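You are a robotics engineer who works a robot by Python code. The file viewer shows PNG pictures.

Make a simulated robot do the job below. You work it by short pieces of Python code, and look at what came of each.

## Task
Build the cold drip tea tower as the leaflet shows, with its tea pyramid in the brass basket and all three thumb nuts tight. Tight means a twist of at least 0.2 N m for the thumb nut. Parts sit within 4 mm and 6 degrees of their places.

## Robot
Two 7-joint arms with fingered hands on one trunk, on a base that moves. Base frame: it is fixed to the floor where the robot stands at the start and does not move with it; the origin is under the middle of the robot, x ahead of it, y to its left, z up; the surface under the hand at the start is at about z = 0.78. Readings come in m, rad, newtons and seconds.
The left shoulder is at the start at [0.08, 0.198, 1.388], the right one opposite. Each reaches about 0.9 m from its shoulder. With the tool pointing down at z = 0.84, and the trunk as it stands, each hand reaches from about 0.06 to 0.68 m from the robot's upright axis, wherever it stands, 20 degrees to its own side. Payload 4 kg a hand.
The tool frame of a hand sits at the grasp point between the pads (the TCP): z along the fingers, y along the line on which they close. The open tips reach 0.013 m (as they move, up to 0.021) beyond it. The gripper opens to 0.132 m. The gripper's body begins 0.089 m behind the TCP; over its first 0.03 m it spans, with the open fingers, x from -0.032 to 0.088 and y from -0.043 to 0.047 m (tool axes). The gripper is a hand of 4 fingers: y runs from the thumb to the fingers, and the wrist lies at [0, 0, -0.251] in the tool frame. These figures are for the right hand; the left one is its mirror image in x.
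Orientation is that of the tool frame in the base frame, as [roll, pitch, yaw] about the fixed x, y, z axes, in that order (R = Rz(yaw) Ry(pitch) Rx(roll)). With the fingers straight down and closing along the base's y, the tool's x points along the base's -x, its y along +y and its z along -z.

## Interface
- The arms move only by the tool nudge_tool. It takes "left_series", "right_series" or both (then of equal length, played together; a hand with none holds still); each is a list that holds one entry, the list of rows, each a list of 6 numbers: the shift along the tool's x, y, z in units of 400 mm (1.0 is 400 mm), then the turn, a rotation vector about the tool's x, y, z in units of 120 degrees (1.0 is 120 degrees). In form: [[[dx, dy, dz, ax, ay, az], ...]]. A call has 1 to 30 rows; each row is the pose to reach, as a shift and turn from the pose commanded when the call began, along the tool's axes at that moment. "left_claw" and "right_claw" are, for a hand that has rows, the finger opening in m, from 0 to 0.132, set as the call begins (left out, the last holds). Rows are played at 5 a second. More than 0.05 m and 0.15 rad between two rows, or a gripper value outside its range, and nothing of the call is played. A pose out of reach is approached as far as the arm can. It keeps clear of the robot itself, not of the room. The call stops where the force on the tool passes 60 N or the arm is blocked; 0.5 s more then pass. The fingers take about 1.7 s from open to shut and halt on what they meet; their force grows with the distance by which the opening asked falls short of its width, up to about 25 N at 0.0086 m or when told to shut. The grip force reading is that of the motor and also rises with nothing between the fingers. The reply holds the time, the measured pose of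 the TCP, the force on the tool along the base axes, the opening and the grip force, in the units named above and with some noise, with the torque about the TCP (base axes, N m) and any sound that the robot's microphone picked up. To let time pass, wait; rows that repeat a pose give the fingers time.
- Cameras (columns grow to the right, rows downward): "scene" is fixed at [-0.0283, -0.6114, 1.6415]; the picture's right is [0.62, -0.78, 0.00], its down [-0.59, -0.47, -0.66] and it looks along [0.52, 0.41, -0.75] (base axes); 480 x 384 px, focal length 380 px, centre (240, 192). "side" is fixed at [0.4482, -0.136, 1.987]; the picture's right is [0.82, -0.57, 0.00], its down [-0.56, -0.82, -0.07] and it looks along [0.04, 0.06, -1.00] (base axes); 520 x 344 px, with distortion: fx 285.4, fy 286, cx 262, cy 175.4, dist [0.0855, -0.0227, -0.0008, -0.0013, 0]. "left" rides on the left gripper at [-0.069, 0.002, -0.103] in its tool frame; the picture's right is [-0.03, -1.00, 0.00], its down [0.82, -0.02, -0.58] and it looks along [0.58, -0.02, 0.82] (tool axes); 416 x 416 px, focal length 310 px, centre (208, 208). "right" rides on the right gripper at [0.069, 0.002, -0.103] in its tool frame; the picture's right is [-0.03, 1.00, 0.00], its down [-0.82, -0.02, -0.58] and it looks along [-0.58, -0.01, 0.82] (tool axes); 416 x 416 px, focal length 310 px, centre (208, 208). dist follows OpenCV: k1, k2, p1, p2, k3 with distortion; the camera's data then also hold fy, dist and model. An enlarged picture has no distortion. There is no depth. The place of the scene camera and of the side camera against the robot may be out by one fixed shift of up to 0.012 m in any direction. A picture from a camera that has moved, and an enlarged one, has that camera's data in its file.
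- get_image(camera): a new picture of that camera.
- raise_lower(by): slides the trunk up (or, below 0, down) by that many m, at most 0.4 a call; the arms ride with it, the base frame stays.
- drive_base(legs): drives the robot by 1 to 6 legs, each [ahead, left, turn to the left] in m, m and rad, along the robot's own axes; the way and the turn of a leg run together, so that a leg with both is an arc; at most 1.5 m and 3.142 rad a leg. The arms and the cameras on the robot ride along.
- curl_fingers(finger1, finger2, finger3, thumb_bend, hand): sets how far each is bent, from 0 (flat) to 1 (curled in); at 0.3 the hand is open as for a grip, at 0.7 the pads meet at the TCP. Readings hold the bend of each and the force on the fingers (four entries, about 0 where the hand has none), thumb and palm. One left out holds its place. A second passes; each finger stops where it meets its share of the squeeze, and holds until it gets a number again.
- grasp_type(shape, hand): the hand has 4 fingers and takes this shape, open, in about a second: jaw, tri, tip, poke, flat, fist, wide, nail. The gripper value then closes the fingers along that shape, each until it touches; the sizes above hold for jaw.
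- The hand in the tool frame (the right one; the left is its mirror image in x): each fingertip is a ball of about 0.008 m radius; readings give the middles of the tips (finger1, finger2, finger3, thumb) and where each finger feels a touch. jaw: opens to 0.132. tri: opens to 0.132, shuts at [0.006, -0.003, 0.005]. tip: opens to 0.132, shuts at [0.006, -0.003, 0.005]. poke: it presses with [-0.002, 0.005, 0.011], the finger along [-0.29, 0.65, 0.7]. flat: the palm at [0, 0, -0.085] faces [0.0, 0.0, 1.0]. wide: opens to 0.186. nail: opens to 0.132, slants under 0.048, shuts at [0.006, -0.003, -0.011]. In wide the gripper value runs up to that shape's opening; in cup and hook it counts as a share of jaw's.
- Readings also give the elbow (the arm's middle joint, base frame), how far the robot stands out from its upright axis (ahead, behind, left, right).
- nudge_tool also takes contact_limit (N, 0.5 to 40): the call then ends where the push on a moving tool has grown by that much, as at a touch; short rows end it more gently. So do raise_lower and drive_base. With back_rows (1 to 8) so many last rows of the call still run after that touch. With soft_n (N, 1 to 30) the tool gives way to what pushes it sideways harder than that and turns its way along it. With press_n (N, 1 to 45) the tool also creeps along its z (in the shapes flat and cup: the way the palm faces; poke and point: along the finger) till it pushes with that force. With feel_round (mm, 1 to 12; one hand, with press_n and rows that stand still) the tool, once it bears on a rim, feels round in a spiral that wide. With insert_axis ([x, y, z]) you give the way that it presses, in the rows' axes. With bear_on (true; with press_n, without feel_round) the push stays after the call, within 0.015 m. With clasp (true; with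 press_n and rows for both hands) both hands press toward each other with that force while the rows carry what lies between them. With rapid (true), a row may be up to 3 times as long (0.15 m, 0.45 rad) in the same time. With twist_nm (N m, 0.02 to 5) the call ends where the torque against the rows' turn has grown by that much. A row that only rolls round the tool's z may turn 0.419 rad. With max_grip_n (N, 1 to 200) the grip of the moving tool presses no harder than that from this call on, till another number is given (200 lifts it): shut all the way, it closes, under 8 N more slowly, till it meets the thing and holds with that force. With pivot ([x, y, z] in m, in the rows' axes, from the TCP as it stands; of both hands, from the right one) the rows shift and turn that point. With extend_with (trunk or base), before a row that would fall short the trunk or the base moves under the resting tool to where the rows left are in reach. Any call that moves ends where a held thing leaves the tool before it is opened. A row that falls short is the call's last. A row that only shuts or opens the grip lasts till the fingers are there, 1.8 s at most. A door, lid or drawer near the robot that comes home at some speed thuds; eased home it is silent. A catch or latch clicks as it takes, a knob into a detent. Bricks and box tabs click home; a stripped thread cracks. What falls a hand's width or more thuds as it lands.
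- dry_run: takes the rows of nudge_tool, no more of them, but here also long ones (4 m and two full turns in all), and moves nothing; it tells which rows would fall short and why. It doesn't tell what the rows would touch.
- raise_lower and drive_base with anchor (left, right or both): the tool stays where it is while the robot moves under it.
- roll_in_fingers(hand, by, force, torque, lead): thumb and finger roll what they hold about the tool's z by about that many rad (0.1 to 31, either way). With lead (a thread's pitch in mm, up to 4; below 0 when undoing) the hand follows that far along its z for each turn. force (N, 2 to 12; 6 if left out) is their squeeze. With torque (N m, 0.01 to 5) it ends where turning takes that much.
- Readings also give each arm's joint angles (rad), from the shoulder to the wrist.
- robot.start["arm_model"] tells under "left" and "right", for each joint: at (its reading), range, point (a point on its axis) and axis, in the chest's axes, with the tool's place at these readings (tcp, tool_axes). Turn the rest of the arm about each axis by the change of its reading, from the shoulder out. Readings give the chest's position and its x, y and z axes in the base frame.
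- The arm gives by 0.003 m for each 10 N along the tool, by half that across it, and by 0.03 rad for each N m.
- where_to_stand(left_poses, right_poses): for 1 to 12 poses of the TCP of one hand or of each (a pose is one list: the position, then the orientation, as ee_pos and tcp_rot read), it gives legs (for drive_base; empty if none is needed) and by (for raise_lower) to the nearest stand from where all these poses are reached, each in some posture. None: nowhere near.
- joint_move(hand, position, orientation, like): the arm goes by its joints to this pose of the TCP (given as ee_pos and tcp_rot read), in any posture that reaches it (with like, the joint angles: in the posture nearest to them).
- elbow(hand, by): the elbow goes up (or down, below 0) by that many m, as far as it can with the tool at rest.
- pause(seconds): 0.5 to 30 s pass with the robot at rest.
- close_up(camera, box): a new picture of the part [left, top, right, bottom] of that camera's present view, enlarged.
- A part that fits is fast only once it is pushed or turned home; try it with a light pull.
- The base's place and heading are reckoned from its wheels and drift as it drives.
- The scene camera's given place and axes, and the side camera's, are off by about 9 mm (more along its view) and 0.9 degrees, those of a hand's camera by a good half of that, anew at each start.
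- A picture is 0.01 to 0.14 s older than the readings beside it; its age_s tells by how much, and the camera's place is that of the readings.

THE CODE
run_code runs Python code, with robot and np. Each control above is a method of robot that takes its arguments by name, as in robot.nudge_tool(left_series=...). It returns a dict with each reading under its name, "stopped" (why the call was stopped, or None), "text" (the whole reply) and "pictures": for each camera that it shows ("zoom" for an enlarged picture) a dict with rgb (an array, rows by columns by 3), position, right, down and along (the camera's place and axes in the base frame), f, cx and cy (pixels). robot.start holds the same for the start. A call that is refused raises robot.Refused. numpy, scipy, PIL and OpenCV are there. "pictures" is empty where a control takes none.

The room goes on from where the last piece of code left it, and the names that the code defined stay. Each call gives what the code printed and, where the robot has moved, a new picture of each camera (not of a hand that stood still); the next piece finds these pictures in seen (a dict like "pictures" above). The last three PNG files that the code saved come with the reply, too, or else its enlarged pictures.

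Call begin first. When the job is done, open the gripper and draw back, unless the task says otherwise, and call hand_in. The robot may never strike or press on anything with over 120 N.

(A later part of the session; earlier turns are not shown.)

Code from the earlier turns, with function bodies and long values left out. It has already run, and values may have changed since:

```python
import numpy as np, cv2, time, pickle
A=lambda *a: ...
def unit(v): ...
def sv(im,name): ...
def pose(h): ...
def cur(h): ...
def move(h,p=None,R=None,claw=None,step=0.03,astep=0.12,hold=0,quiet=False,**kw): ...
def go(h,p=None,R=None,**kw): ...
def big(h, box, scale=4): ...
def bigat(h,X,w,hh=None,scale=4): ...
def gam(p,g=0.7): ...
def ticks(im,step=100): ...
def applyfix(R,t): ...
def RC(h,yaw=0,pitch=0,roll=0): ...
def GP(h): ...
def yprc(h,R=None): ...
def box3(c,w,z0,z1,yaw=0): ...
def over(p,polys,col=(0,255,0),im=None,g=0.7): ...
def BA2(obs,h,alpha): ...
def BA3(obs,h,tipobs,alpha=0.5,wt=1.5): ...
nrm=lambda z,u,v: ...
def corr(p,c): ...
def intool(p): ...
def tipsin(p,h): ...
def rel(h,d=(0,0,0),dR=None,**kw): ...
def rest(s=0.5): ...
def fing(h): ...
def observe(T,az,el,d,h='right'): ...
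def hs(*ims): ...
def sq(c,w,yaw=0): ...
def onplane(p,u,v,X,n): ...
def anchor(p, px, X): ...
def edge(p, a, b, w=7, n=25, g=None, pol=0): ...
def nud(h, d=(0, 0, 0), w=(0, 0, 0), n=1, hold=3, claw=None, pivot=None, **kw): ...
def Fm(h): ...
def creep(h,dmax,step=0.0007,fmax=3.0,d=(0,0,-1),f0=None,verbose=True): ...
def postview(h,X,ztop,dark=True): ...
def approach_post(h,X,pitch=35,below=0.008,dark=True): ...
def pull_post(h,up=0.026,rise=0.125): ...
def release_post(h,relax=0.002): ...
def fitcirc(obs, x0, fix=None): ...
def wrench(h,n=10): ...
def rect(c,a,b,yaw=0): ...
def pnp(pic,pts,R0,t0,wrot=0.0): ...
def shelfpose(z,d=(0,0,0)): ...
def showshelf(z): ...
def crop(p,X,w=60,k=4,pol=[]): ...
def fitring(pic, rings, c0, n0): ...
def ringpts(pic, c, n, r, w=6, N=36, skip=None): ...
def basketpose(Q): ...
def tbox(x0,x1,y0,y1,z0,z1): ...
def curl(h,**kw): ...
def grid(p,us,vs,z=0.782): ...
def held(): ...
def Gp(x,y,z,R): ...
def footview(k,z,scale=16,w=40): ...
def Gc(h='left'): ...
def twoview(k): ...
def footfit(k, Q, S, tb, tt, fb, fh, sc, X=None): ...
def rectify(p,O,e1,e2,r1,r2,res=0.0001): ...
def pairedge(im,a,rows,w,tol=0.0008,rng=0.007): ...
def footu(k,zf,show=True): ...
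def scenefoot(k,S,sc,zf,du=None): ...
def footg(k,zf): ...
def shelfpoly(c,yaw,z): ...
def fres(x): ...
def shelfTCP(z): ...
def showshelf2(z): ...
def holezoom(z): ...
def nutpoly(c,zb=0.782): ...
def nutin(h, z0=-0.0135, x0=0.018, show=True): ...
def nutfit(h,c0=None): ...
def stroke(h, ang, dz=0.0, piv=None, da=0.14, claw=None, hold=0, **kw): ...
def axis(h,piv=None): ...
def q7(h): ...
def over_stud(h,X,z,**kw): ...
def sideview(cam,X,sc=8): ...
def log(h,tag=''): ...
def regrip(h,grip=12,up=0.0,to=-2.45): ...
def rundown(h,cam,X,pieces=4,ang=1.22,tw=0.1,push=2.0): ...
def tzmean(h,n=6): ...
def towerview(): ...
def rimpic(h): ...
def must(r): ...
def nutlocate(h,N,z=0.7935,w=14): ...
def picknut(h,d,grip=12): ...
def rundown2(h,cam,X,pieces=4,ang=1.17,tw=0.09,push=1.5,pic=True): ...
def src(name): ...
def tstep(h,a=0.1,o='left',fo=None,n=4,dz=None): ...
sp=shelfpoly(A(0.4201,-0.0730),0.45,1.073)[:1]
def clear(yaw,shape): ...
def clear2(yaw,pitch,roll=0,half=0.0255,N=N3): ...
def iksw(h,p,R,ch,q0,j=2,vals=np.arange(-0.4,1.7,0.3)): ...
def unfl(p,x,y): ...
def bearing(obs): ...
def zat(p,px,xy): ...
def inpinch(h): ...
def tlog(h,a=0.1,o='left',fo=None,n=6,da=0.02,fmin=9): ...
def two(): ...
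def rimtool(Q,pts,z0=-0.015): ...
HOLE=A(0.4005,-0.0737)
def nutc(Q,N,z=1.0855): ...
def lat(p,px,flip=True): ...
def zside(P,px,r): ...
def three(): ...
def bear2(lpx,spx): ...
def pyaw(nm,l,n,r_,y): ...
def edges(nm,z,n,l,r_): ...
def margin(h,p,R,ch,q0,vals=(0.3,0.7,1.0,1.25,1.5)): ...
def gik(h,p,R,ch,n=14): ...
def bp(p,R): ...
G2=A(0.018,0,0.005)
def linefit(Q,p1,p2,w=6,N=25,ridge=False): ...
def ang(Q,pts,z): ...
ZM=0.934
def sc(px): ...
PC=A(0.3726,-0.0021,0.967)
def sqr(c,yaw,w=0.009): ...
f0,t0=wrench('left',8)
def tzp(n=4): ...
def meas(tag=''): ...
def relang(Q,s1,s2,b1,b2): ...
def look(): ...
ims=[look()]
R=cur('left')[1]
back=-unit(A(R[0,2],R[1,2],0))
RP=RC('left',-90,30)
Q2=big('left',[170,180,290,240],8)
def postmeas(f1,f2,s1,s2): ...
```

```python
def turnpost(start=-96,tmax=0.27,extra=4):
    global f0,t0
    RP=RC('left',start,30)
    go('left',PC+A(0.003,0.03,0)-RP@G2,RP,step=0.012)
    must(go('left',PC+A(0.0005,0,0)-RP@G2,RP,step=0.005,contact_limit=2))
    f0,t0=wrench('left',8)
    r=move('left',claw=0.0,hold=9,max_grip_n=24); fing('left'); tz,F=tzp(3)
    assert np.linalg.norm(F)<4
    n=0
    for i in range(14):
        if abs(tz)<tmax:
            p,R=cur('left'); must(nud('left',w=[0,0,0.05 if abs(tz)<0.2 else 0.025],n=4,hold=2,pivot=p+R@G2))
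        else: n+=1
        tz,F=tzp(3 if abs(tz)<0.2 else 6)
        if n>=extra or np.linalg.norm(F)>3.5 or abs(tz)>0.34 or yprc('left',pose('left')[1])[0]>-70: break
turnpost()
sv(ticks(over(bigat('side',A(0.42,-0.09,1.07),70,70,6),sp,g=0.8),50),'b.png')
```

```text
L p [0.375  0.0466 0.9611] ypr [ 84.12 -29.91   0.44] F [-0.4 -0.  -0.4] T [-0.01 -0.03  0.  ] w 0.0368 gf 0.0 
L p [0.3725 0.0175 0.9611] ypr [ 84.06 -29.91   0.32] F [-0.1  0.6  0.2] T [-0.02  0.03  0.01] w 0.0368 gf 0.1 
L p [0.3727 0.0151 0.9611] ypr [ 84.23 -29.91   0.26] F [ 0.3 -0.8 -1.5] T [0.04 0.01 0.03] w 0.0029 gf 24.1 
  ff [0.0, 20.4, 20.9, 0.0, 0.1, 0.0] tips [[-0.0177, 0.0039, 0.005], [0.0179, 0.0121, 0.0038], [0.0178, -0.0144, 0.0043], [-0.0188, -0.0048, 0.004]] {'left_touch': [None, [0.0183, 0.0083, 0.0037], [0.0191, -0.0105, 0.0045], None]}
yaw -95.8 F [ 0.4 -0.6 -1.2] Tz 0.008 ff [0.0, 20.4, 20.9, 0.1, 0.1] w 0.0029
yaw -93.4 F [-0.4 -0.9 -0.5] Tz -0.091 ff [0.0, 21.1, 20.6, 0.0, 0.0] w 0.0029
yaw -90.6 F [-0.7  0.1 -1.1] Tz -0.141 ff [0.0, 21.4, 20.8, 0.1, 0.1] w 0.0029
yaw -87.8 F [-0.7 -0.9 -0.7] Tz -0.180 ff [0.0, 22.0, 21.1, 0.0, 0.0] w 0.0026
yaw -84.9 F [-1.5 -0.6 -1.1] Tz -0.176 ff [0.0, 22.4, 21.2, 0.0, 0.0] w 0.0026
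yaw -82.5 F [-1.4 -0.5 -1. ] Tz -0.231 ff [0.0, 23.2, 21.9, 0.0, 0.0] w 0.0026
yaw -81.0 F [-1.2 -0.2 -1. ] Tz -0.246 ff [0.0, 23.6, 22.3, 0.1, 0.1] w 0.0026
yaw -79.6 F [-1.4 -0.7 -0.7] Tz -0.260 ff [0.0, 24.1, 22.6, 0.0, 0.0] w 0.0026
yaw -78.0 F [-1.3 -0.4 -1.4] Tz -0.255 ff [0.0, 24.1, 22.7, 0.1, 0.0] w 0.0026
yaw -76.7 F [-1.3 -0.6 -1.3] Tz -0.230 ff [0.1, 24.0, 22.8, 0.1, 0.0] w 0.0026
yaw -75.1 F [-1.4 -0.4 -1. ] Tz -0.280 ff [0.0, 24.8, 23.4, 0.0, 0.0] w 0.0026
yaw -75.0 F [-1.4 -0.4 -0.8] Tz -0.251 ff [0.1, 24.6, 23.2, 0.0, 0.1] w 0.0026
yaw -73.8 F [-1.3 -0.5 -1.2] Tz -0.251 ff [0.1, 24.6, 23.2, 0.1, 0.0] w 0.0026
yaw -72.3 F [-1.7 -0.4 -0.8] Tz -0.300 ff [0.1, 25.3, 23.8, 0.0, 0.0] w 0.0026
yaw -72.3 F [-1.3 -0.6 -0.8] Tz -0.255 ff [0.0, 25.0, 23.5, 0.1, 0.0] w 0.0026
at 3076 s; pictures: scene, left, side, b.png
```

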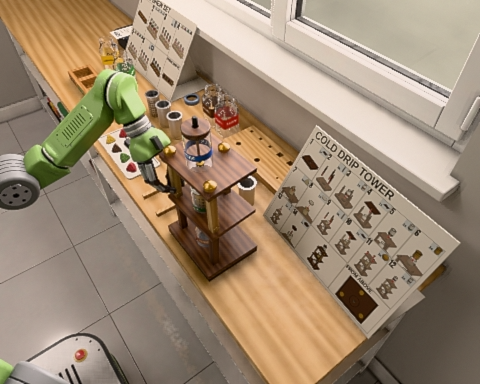

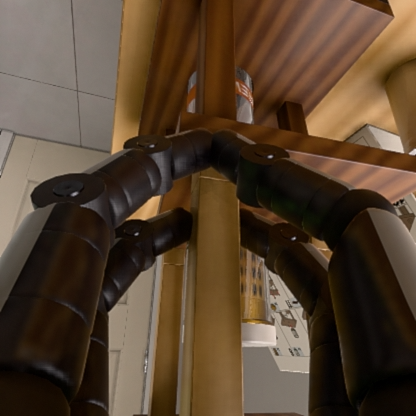

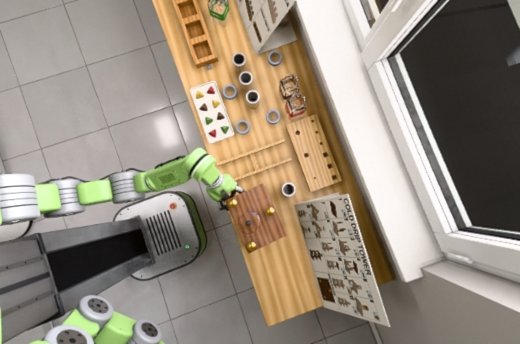

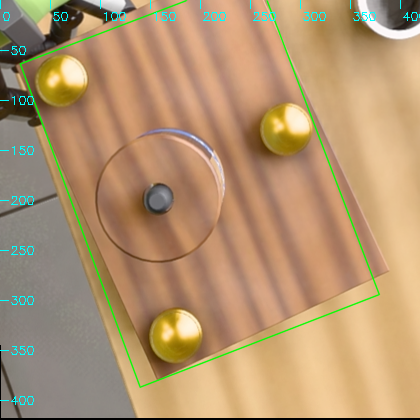

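```python
def unwind():
    for i in range(9):
        p,R=cur('left'); must(nud('left',w=[0,0,-0.04],n=5,hold=2,pivot=p+R@G2)); tz,F=tzp(3)
        if tz>-0.02: break
    nud('left',[0,0,0],claw=0.037,hold=7); fing('left')
    R=cur('left')[1]; back=-unit(A(R[0,2],R[1,2],0))
    must(rel('left',back*0.035,step=0.006))
    RP=RC('left',-90,30); go('left',A(0.3735,0.075,0.975)-RP@G2,RP,step=0.012,hold=2)
unwind()
Q2=big('left',[170,180,290,240],8); sv(ticks(gam(Q2,0.6),50),'a.png'); sv(ticks(over(bigat('side',A(0.42,-0.09,1.07),70,70,6),sp,g=0.8),50),'b.png')
```

```text
yaw -74.5 F [-1.2 -0.6 -1. ] Tz -0.164 ff [0.0, 23.7, 22.5, 0.0, 0.0] w 0.0026
yaw -76.5 F [-0.8 -0.4 -1.5] Tz -0.101 ff [0.0, 22.8, 21.9, 0.0, 0.0] w 0.0026
yaw -78.3 F [-0.8 -0.9 -1. ] Tz -0.075 ff [0.0, 22.6, 21.5, 0.0, 0.0] w 0.0026
yaw -80.9 F [ 0.3 -0.4 -2.7] Tz -0.032 ff [0.1, 21.1, 21.5, 0.1, 0.1] w 0.003
yaw -83.2 F [ 0.5 -0.3  0.2] Tz 0.024 ff [0.0, 20.7, 21.5, 0.0, 0.0] w 0.003
  ff [0.1, 0.1, 0.1, 0.0, 0.0, 0.0] tips [[-0.0179, 0.0259, 0.0047], [0.018, 0.0256, 0.0049], [0.0184, -0.0264, 0.0051], [-0.0188, -0.0275, 0.007]] {'left_touch': [None, [0.0196, 0.0081, 0.0036], [0.0183, -0.0104, 0.0038], None]}
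L p [0.3656 0.0508 0.9618] ypr [ 96.78 -29.91  -0.15] F [ 0.5  0.5 -0.1] T [0.03 0.01 0.01] w 0.0361 gf 0.1 
L p [0.3757 0.0923 0.9719] ypr [ 90.19 -29.91   0.09] F [ 0.3 -0.1 -0.3] T [ 0.03  0.02 -0.03] w 0.0361 gf 0.1
at 3096 s; pictures: scene, left, side, a.png, b.png
```

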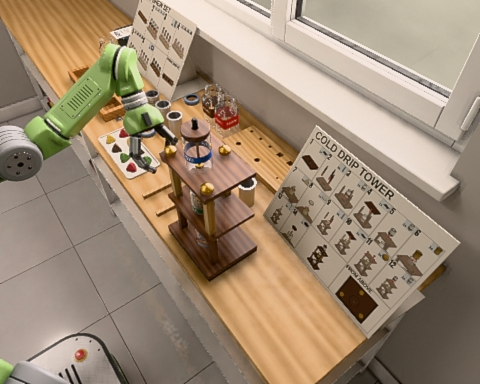

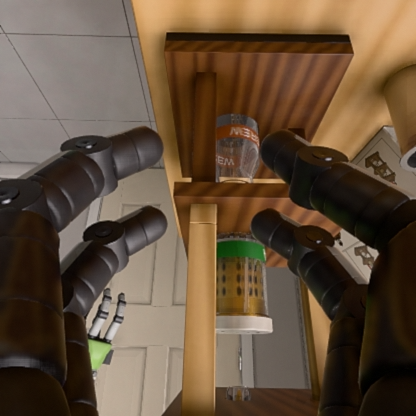

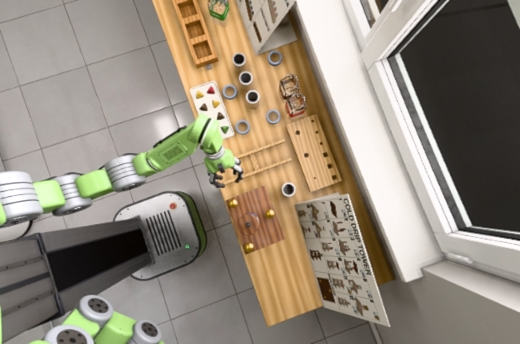

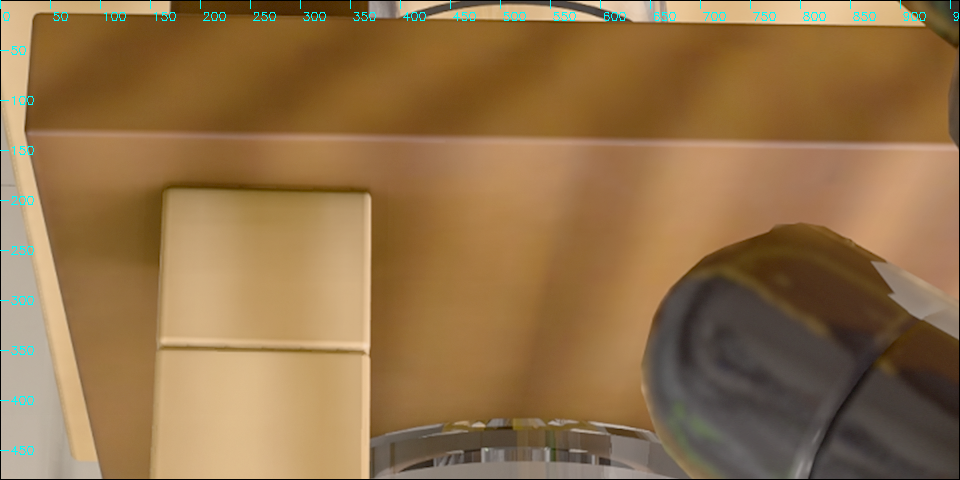

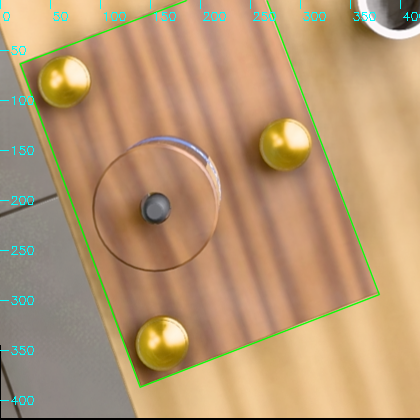

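```python
Q2=big('left',[170,180,290,240],8); e1=linefit(Q2,(165,187),(369,193)); e2=linefit(Q2,(40,131),(900,145))
Q3=big('left',[160,22,360,90],5); e4=linefit(Q3,(40,88),(940,104),w=14)
print('light post',ang(Q2,e1,ZM),'mid shelf',ang(Q2,e2,ZM),'base',ang(Q3,e4,0.805))
Q4=big('left',[180,58,235,92],14); im2=gam(Q3,0.5).copy()
for q in e4: cv2.circle(im2,(int(q[0]),int(q[1])),1,(0,255,0),-1)
sv(ticks(im2,50),'a.png'); sv(ticks(gam(Q4,0.45),50),'b.png')
```

```text
light post (0.13, array([0.3732, 0.0052])) mid shelf (1.82, array([0.3902, 0.017 ])) base (1.34, array([0.4128, 0.0371]))
at 3096 s; pictures: a.png, b.png
```

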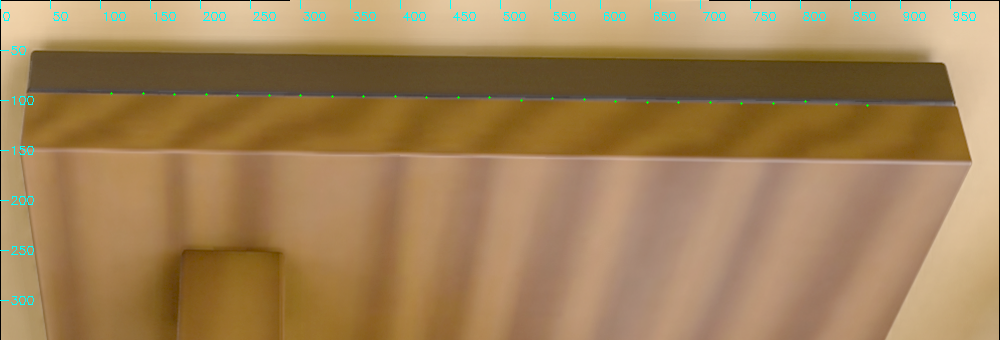

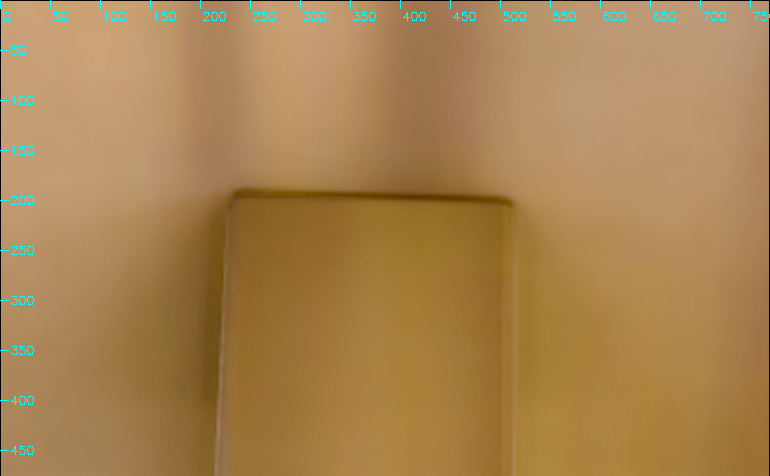

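```python
go('left',A(0.36,0.17,1.00),RC('left',-80,30),step=0.02)
go('left',A(0.27,0.24,1.02),RC('left',-55,32),step=0.02,claw=0.13,max_grip_n=200)
move('right',claw=0.13,hold=6,quiet=True,max_grip_n=200)
rest(3)
b=bigat('left',A(*HOLE,1.0),210,360,2.8); s=bigat('scene',A(0.41,-0.074,0.99),120,180,5.6)
sv(hs(gam(b,0.7)[::-1,::-1].copy(),gam(s,0.8)),'a.png')
s0=robot.start['pictures']['side']['rgb']; s1=robot.get_image(camera='side')['pictures']['side']['rgb']
sv(hs(*[cv2.resize(np.asarray(i)[0:340,150:400].astype(np.uint8),None,fx=3,fy=3,interpolation=cv2.INTER_CUBIC) for i in (s0,s1)]),'b.png')
```

```text
L p [0.3622 0.1697 1.0027] ypr [ 99.93 -30.08  -0.09] F [ 0.3 -0.8  0.5] T [ 0.02 -0.01 -0.03] w 0.0361 gf 0.0 
L p [0.2692 0.24   1.0223] ypr [125.2  -32.14   0.03] F [-0.2 -0.  -1.1] T [ 0.02  0.   -0.05] w 0.1284 gf 0.1
at 3105 s; pictures: scene, right, left, side, a.png, b.png
```

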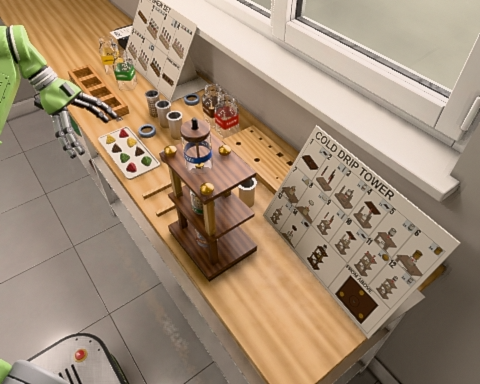

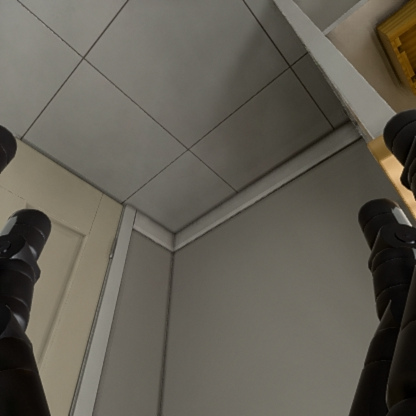

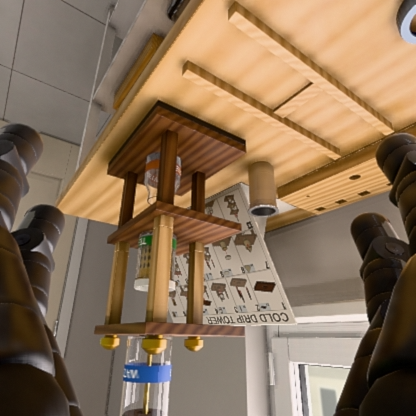

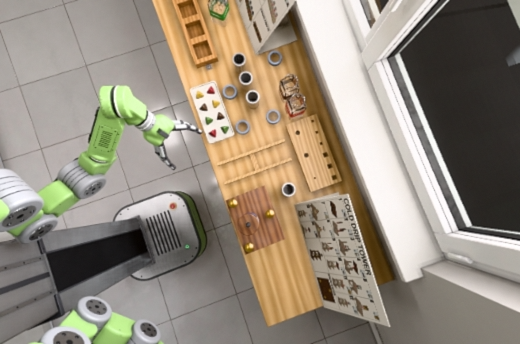

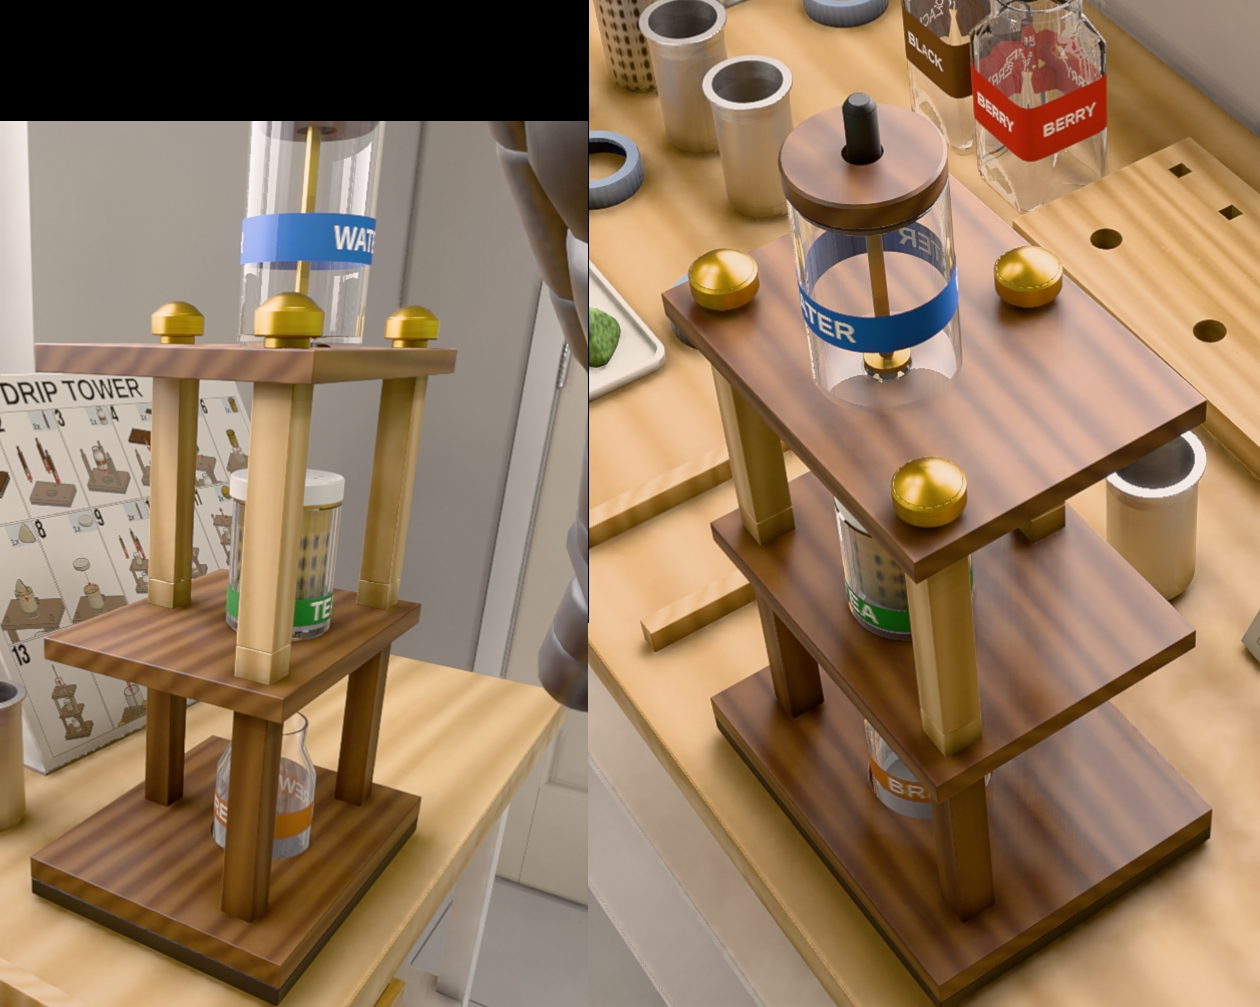

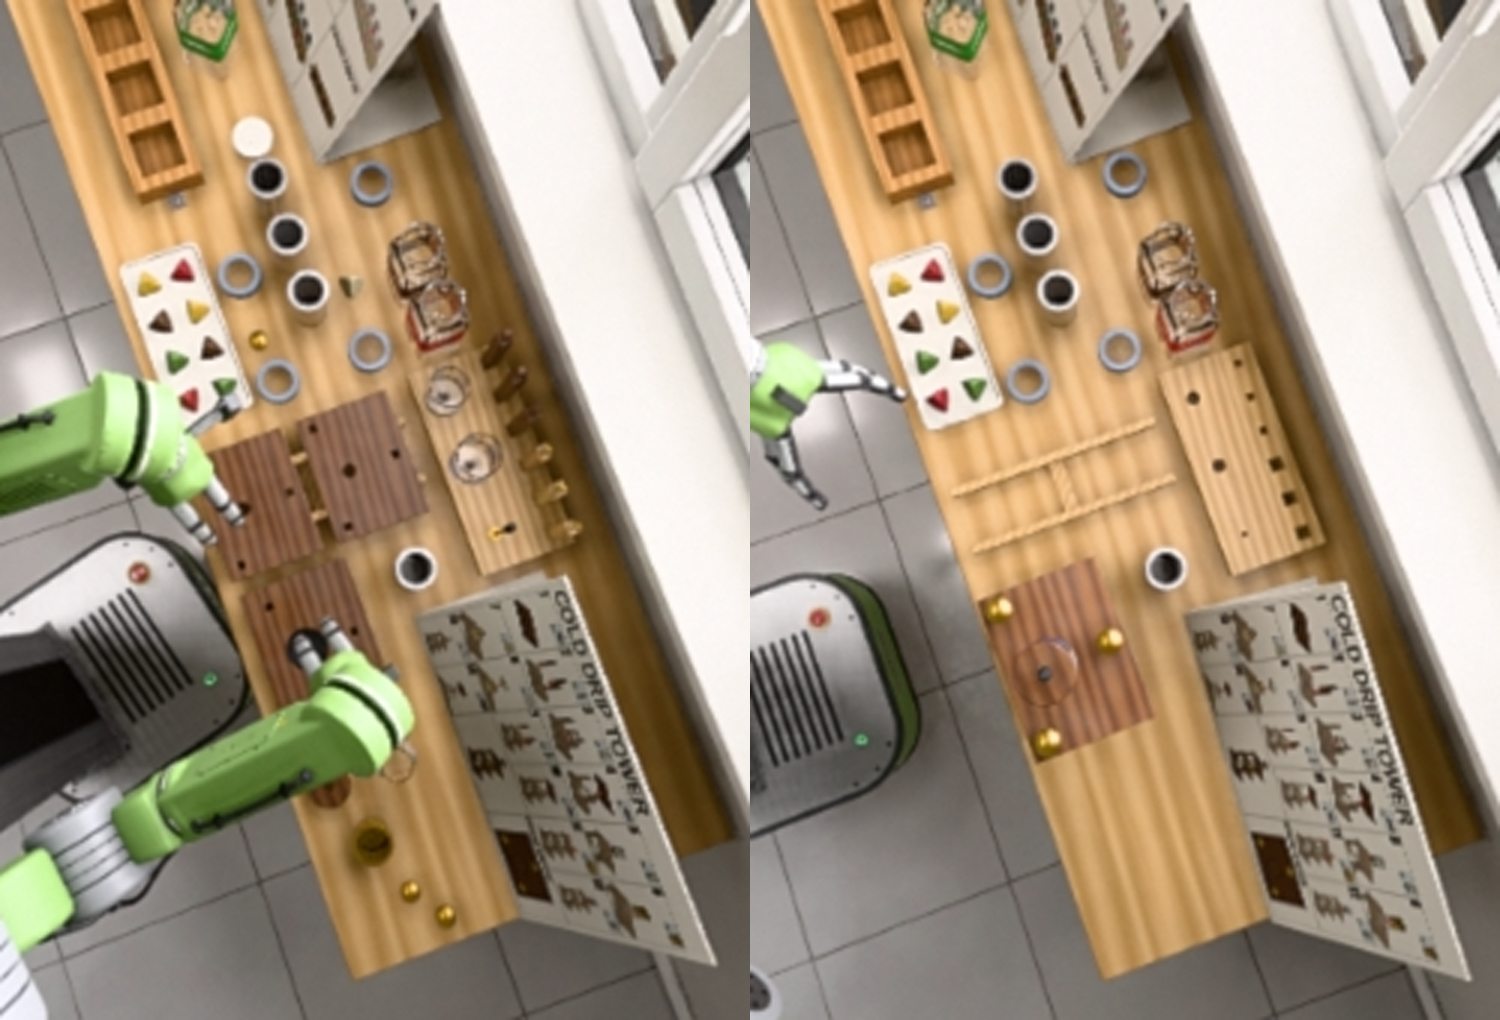

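Request:
hand_in()

```text
Handed in.
```

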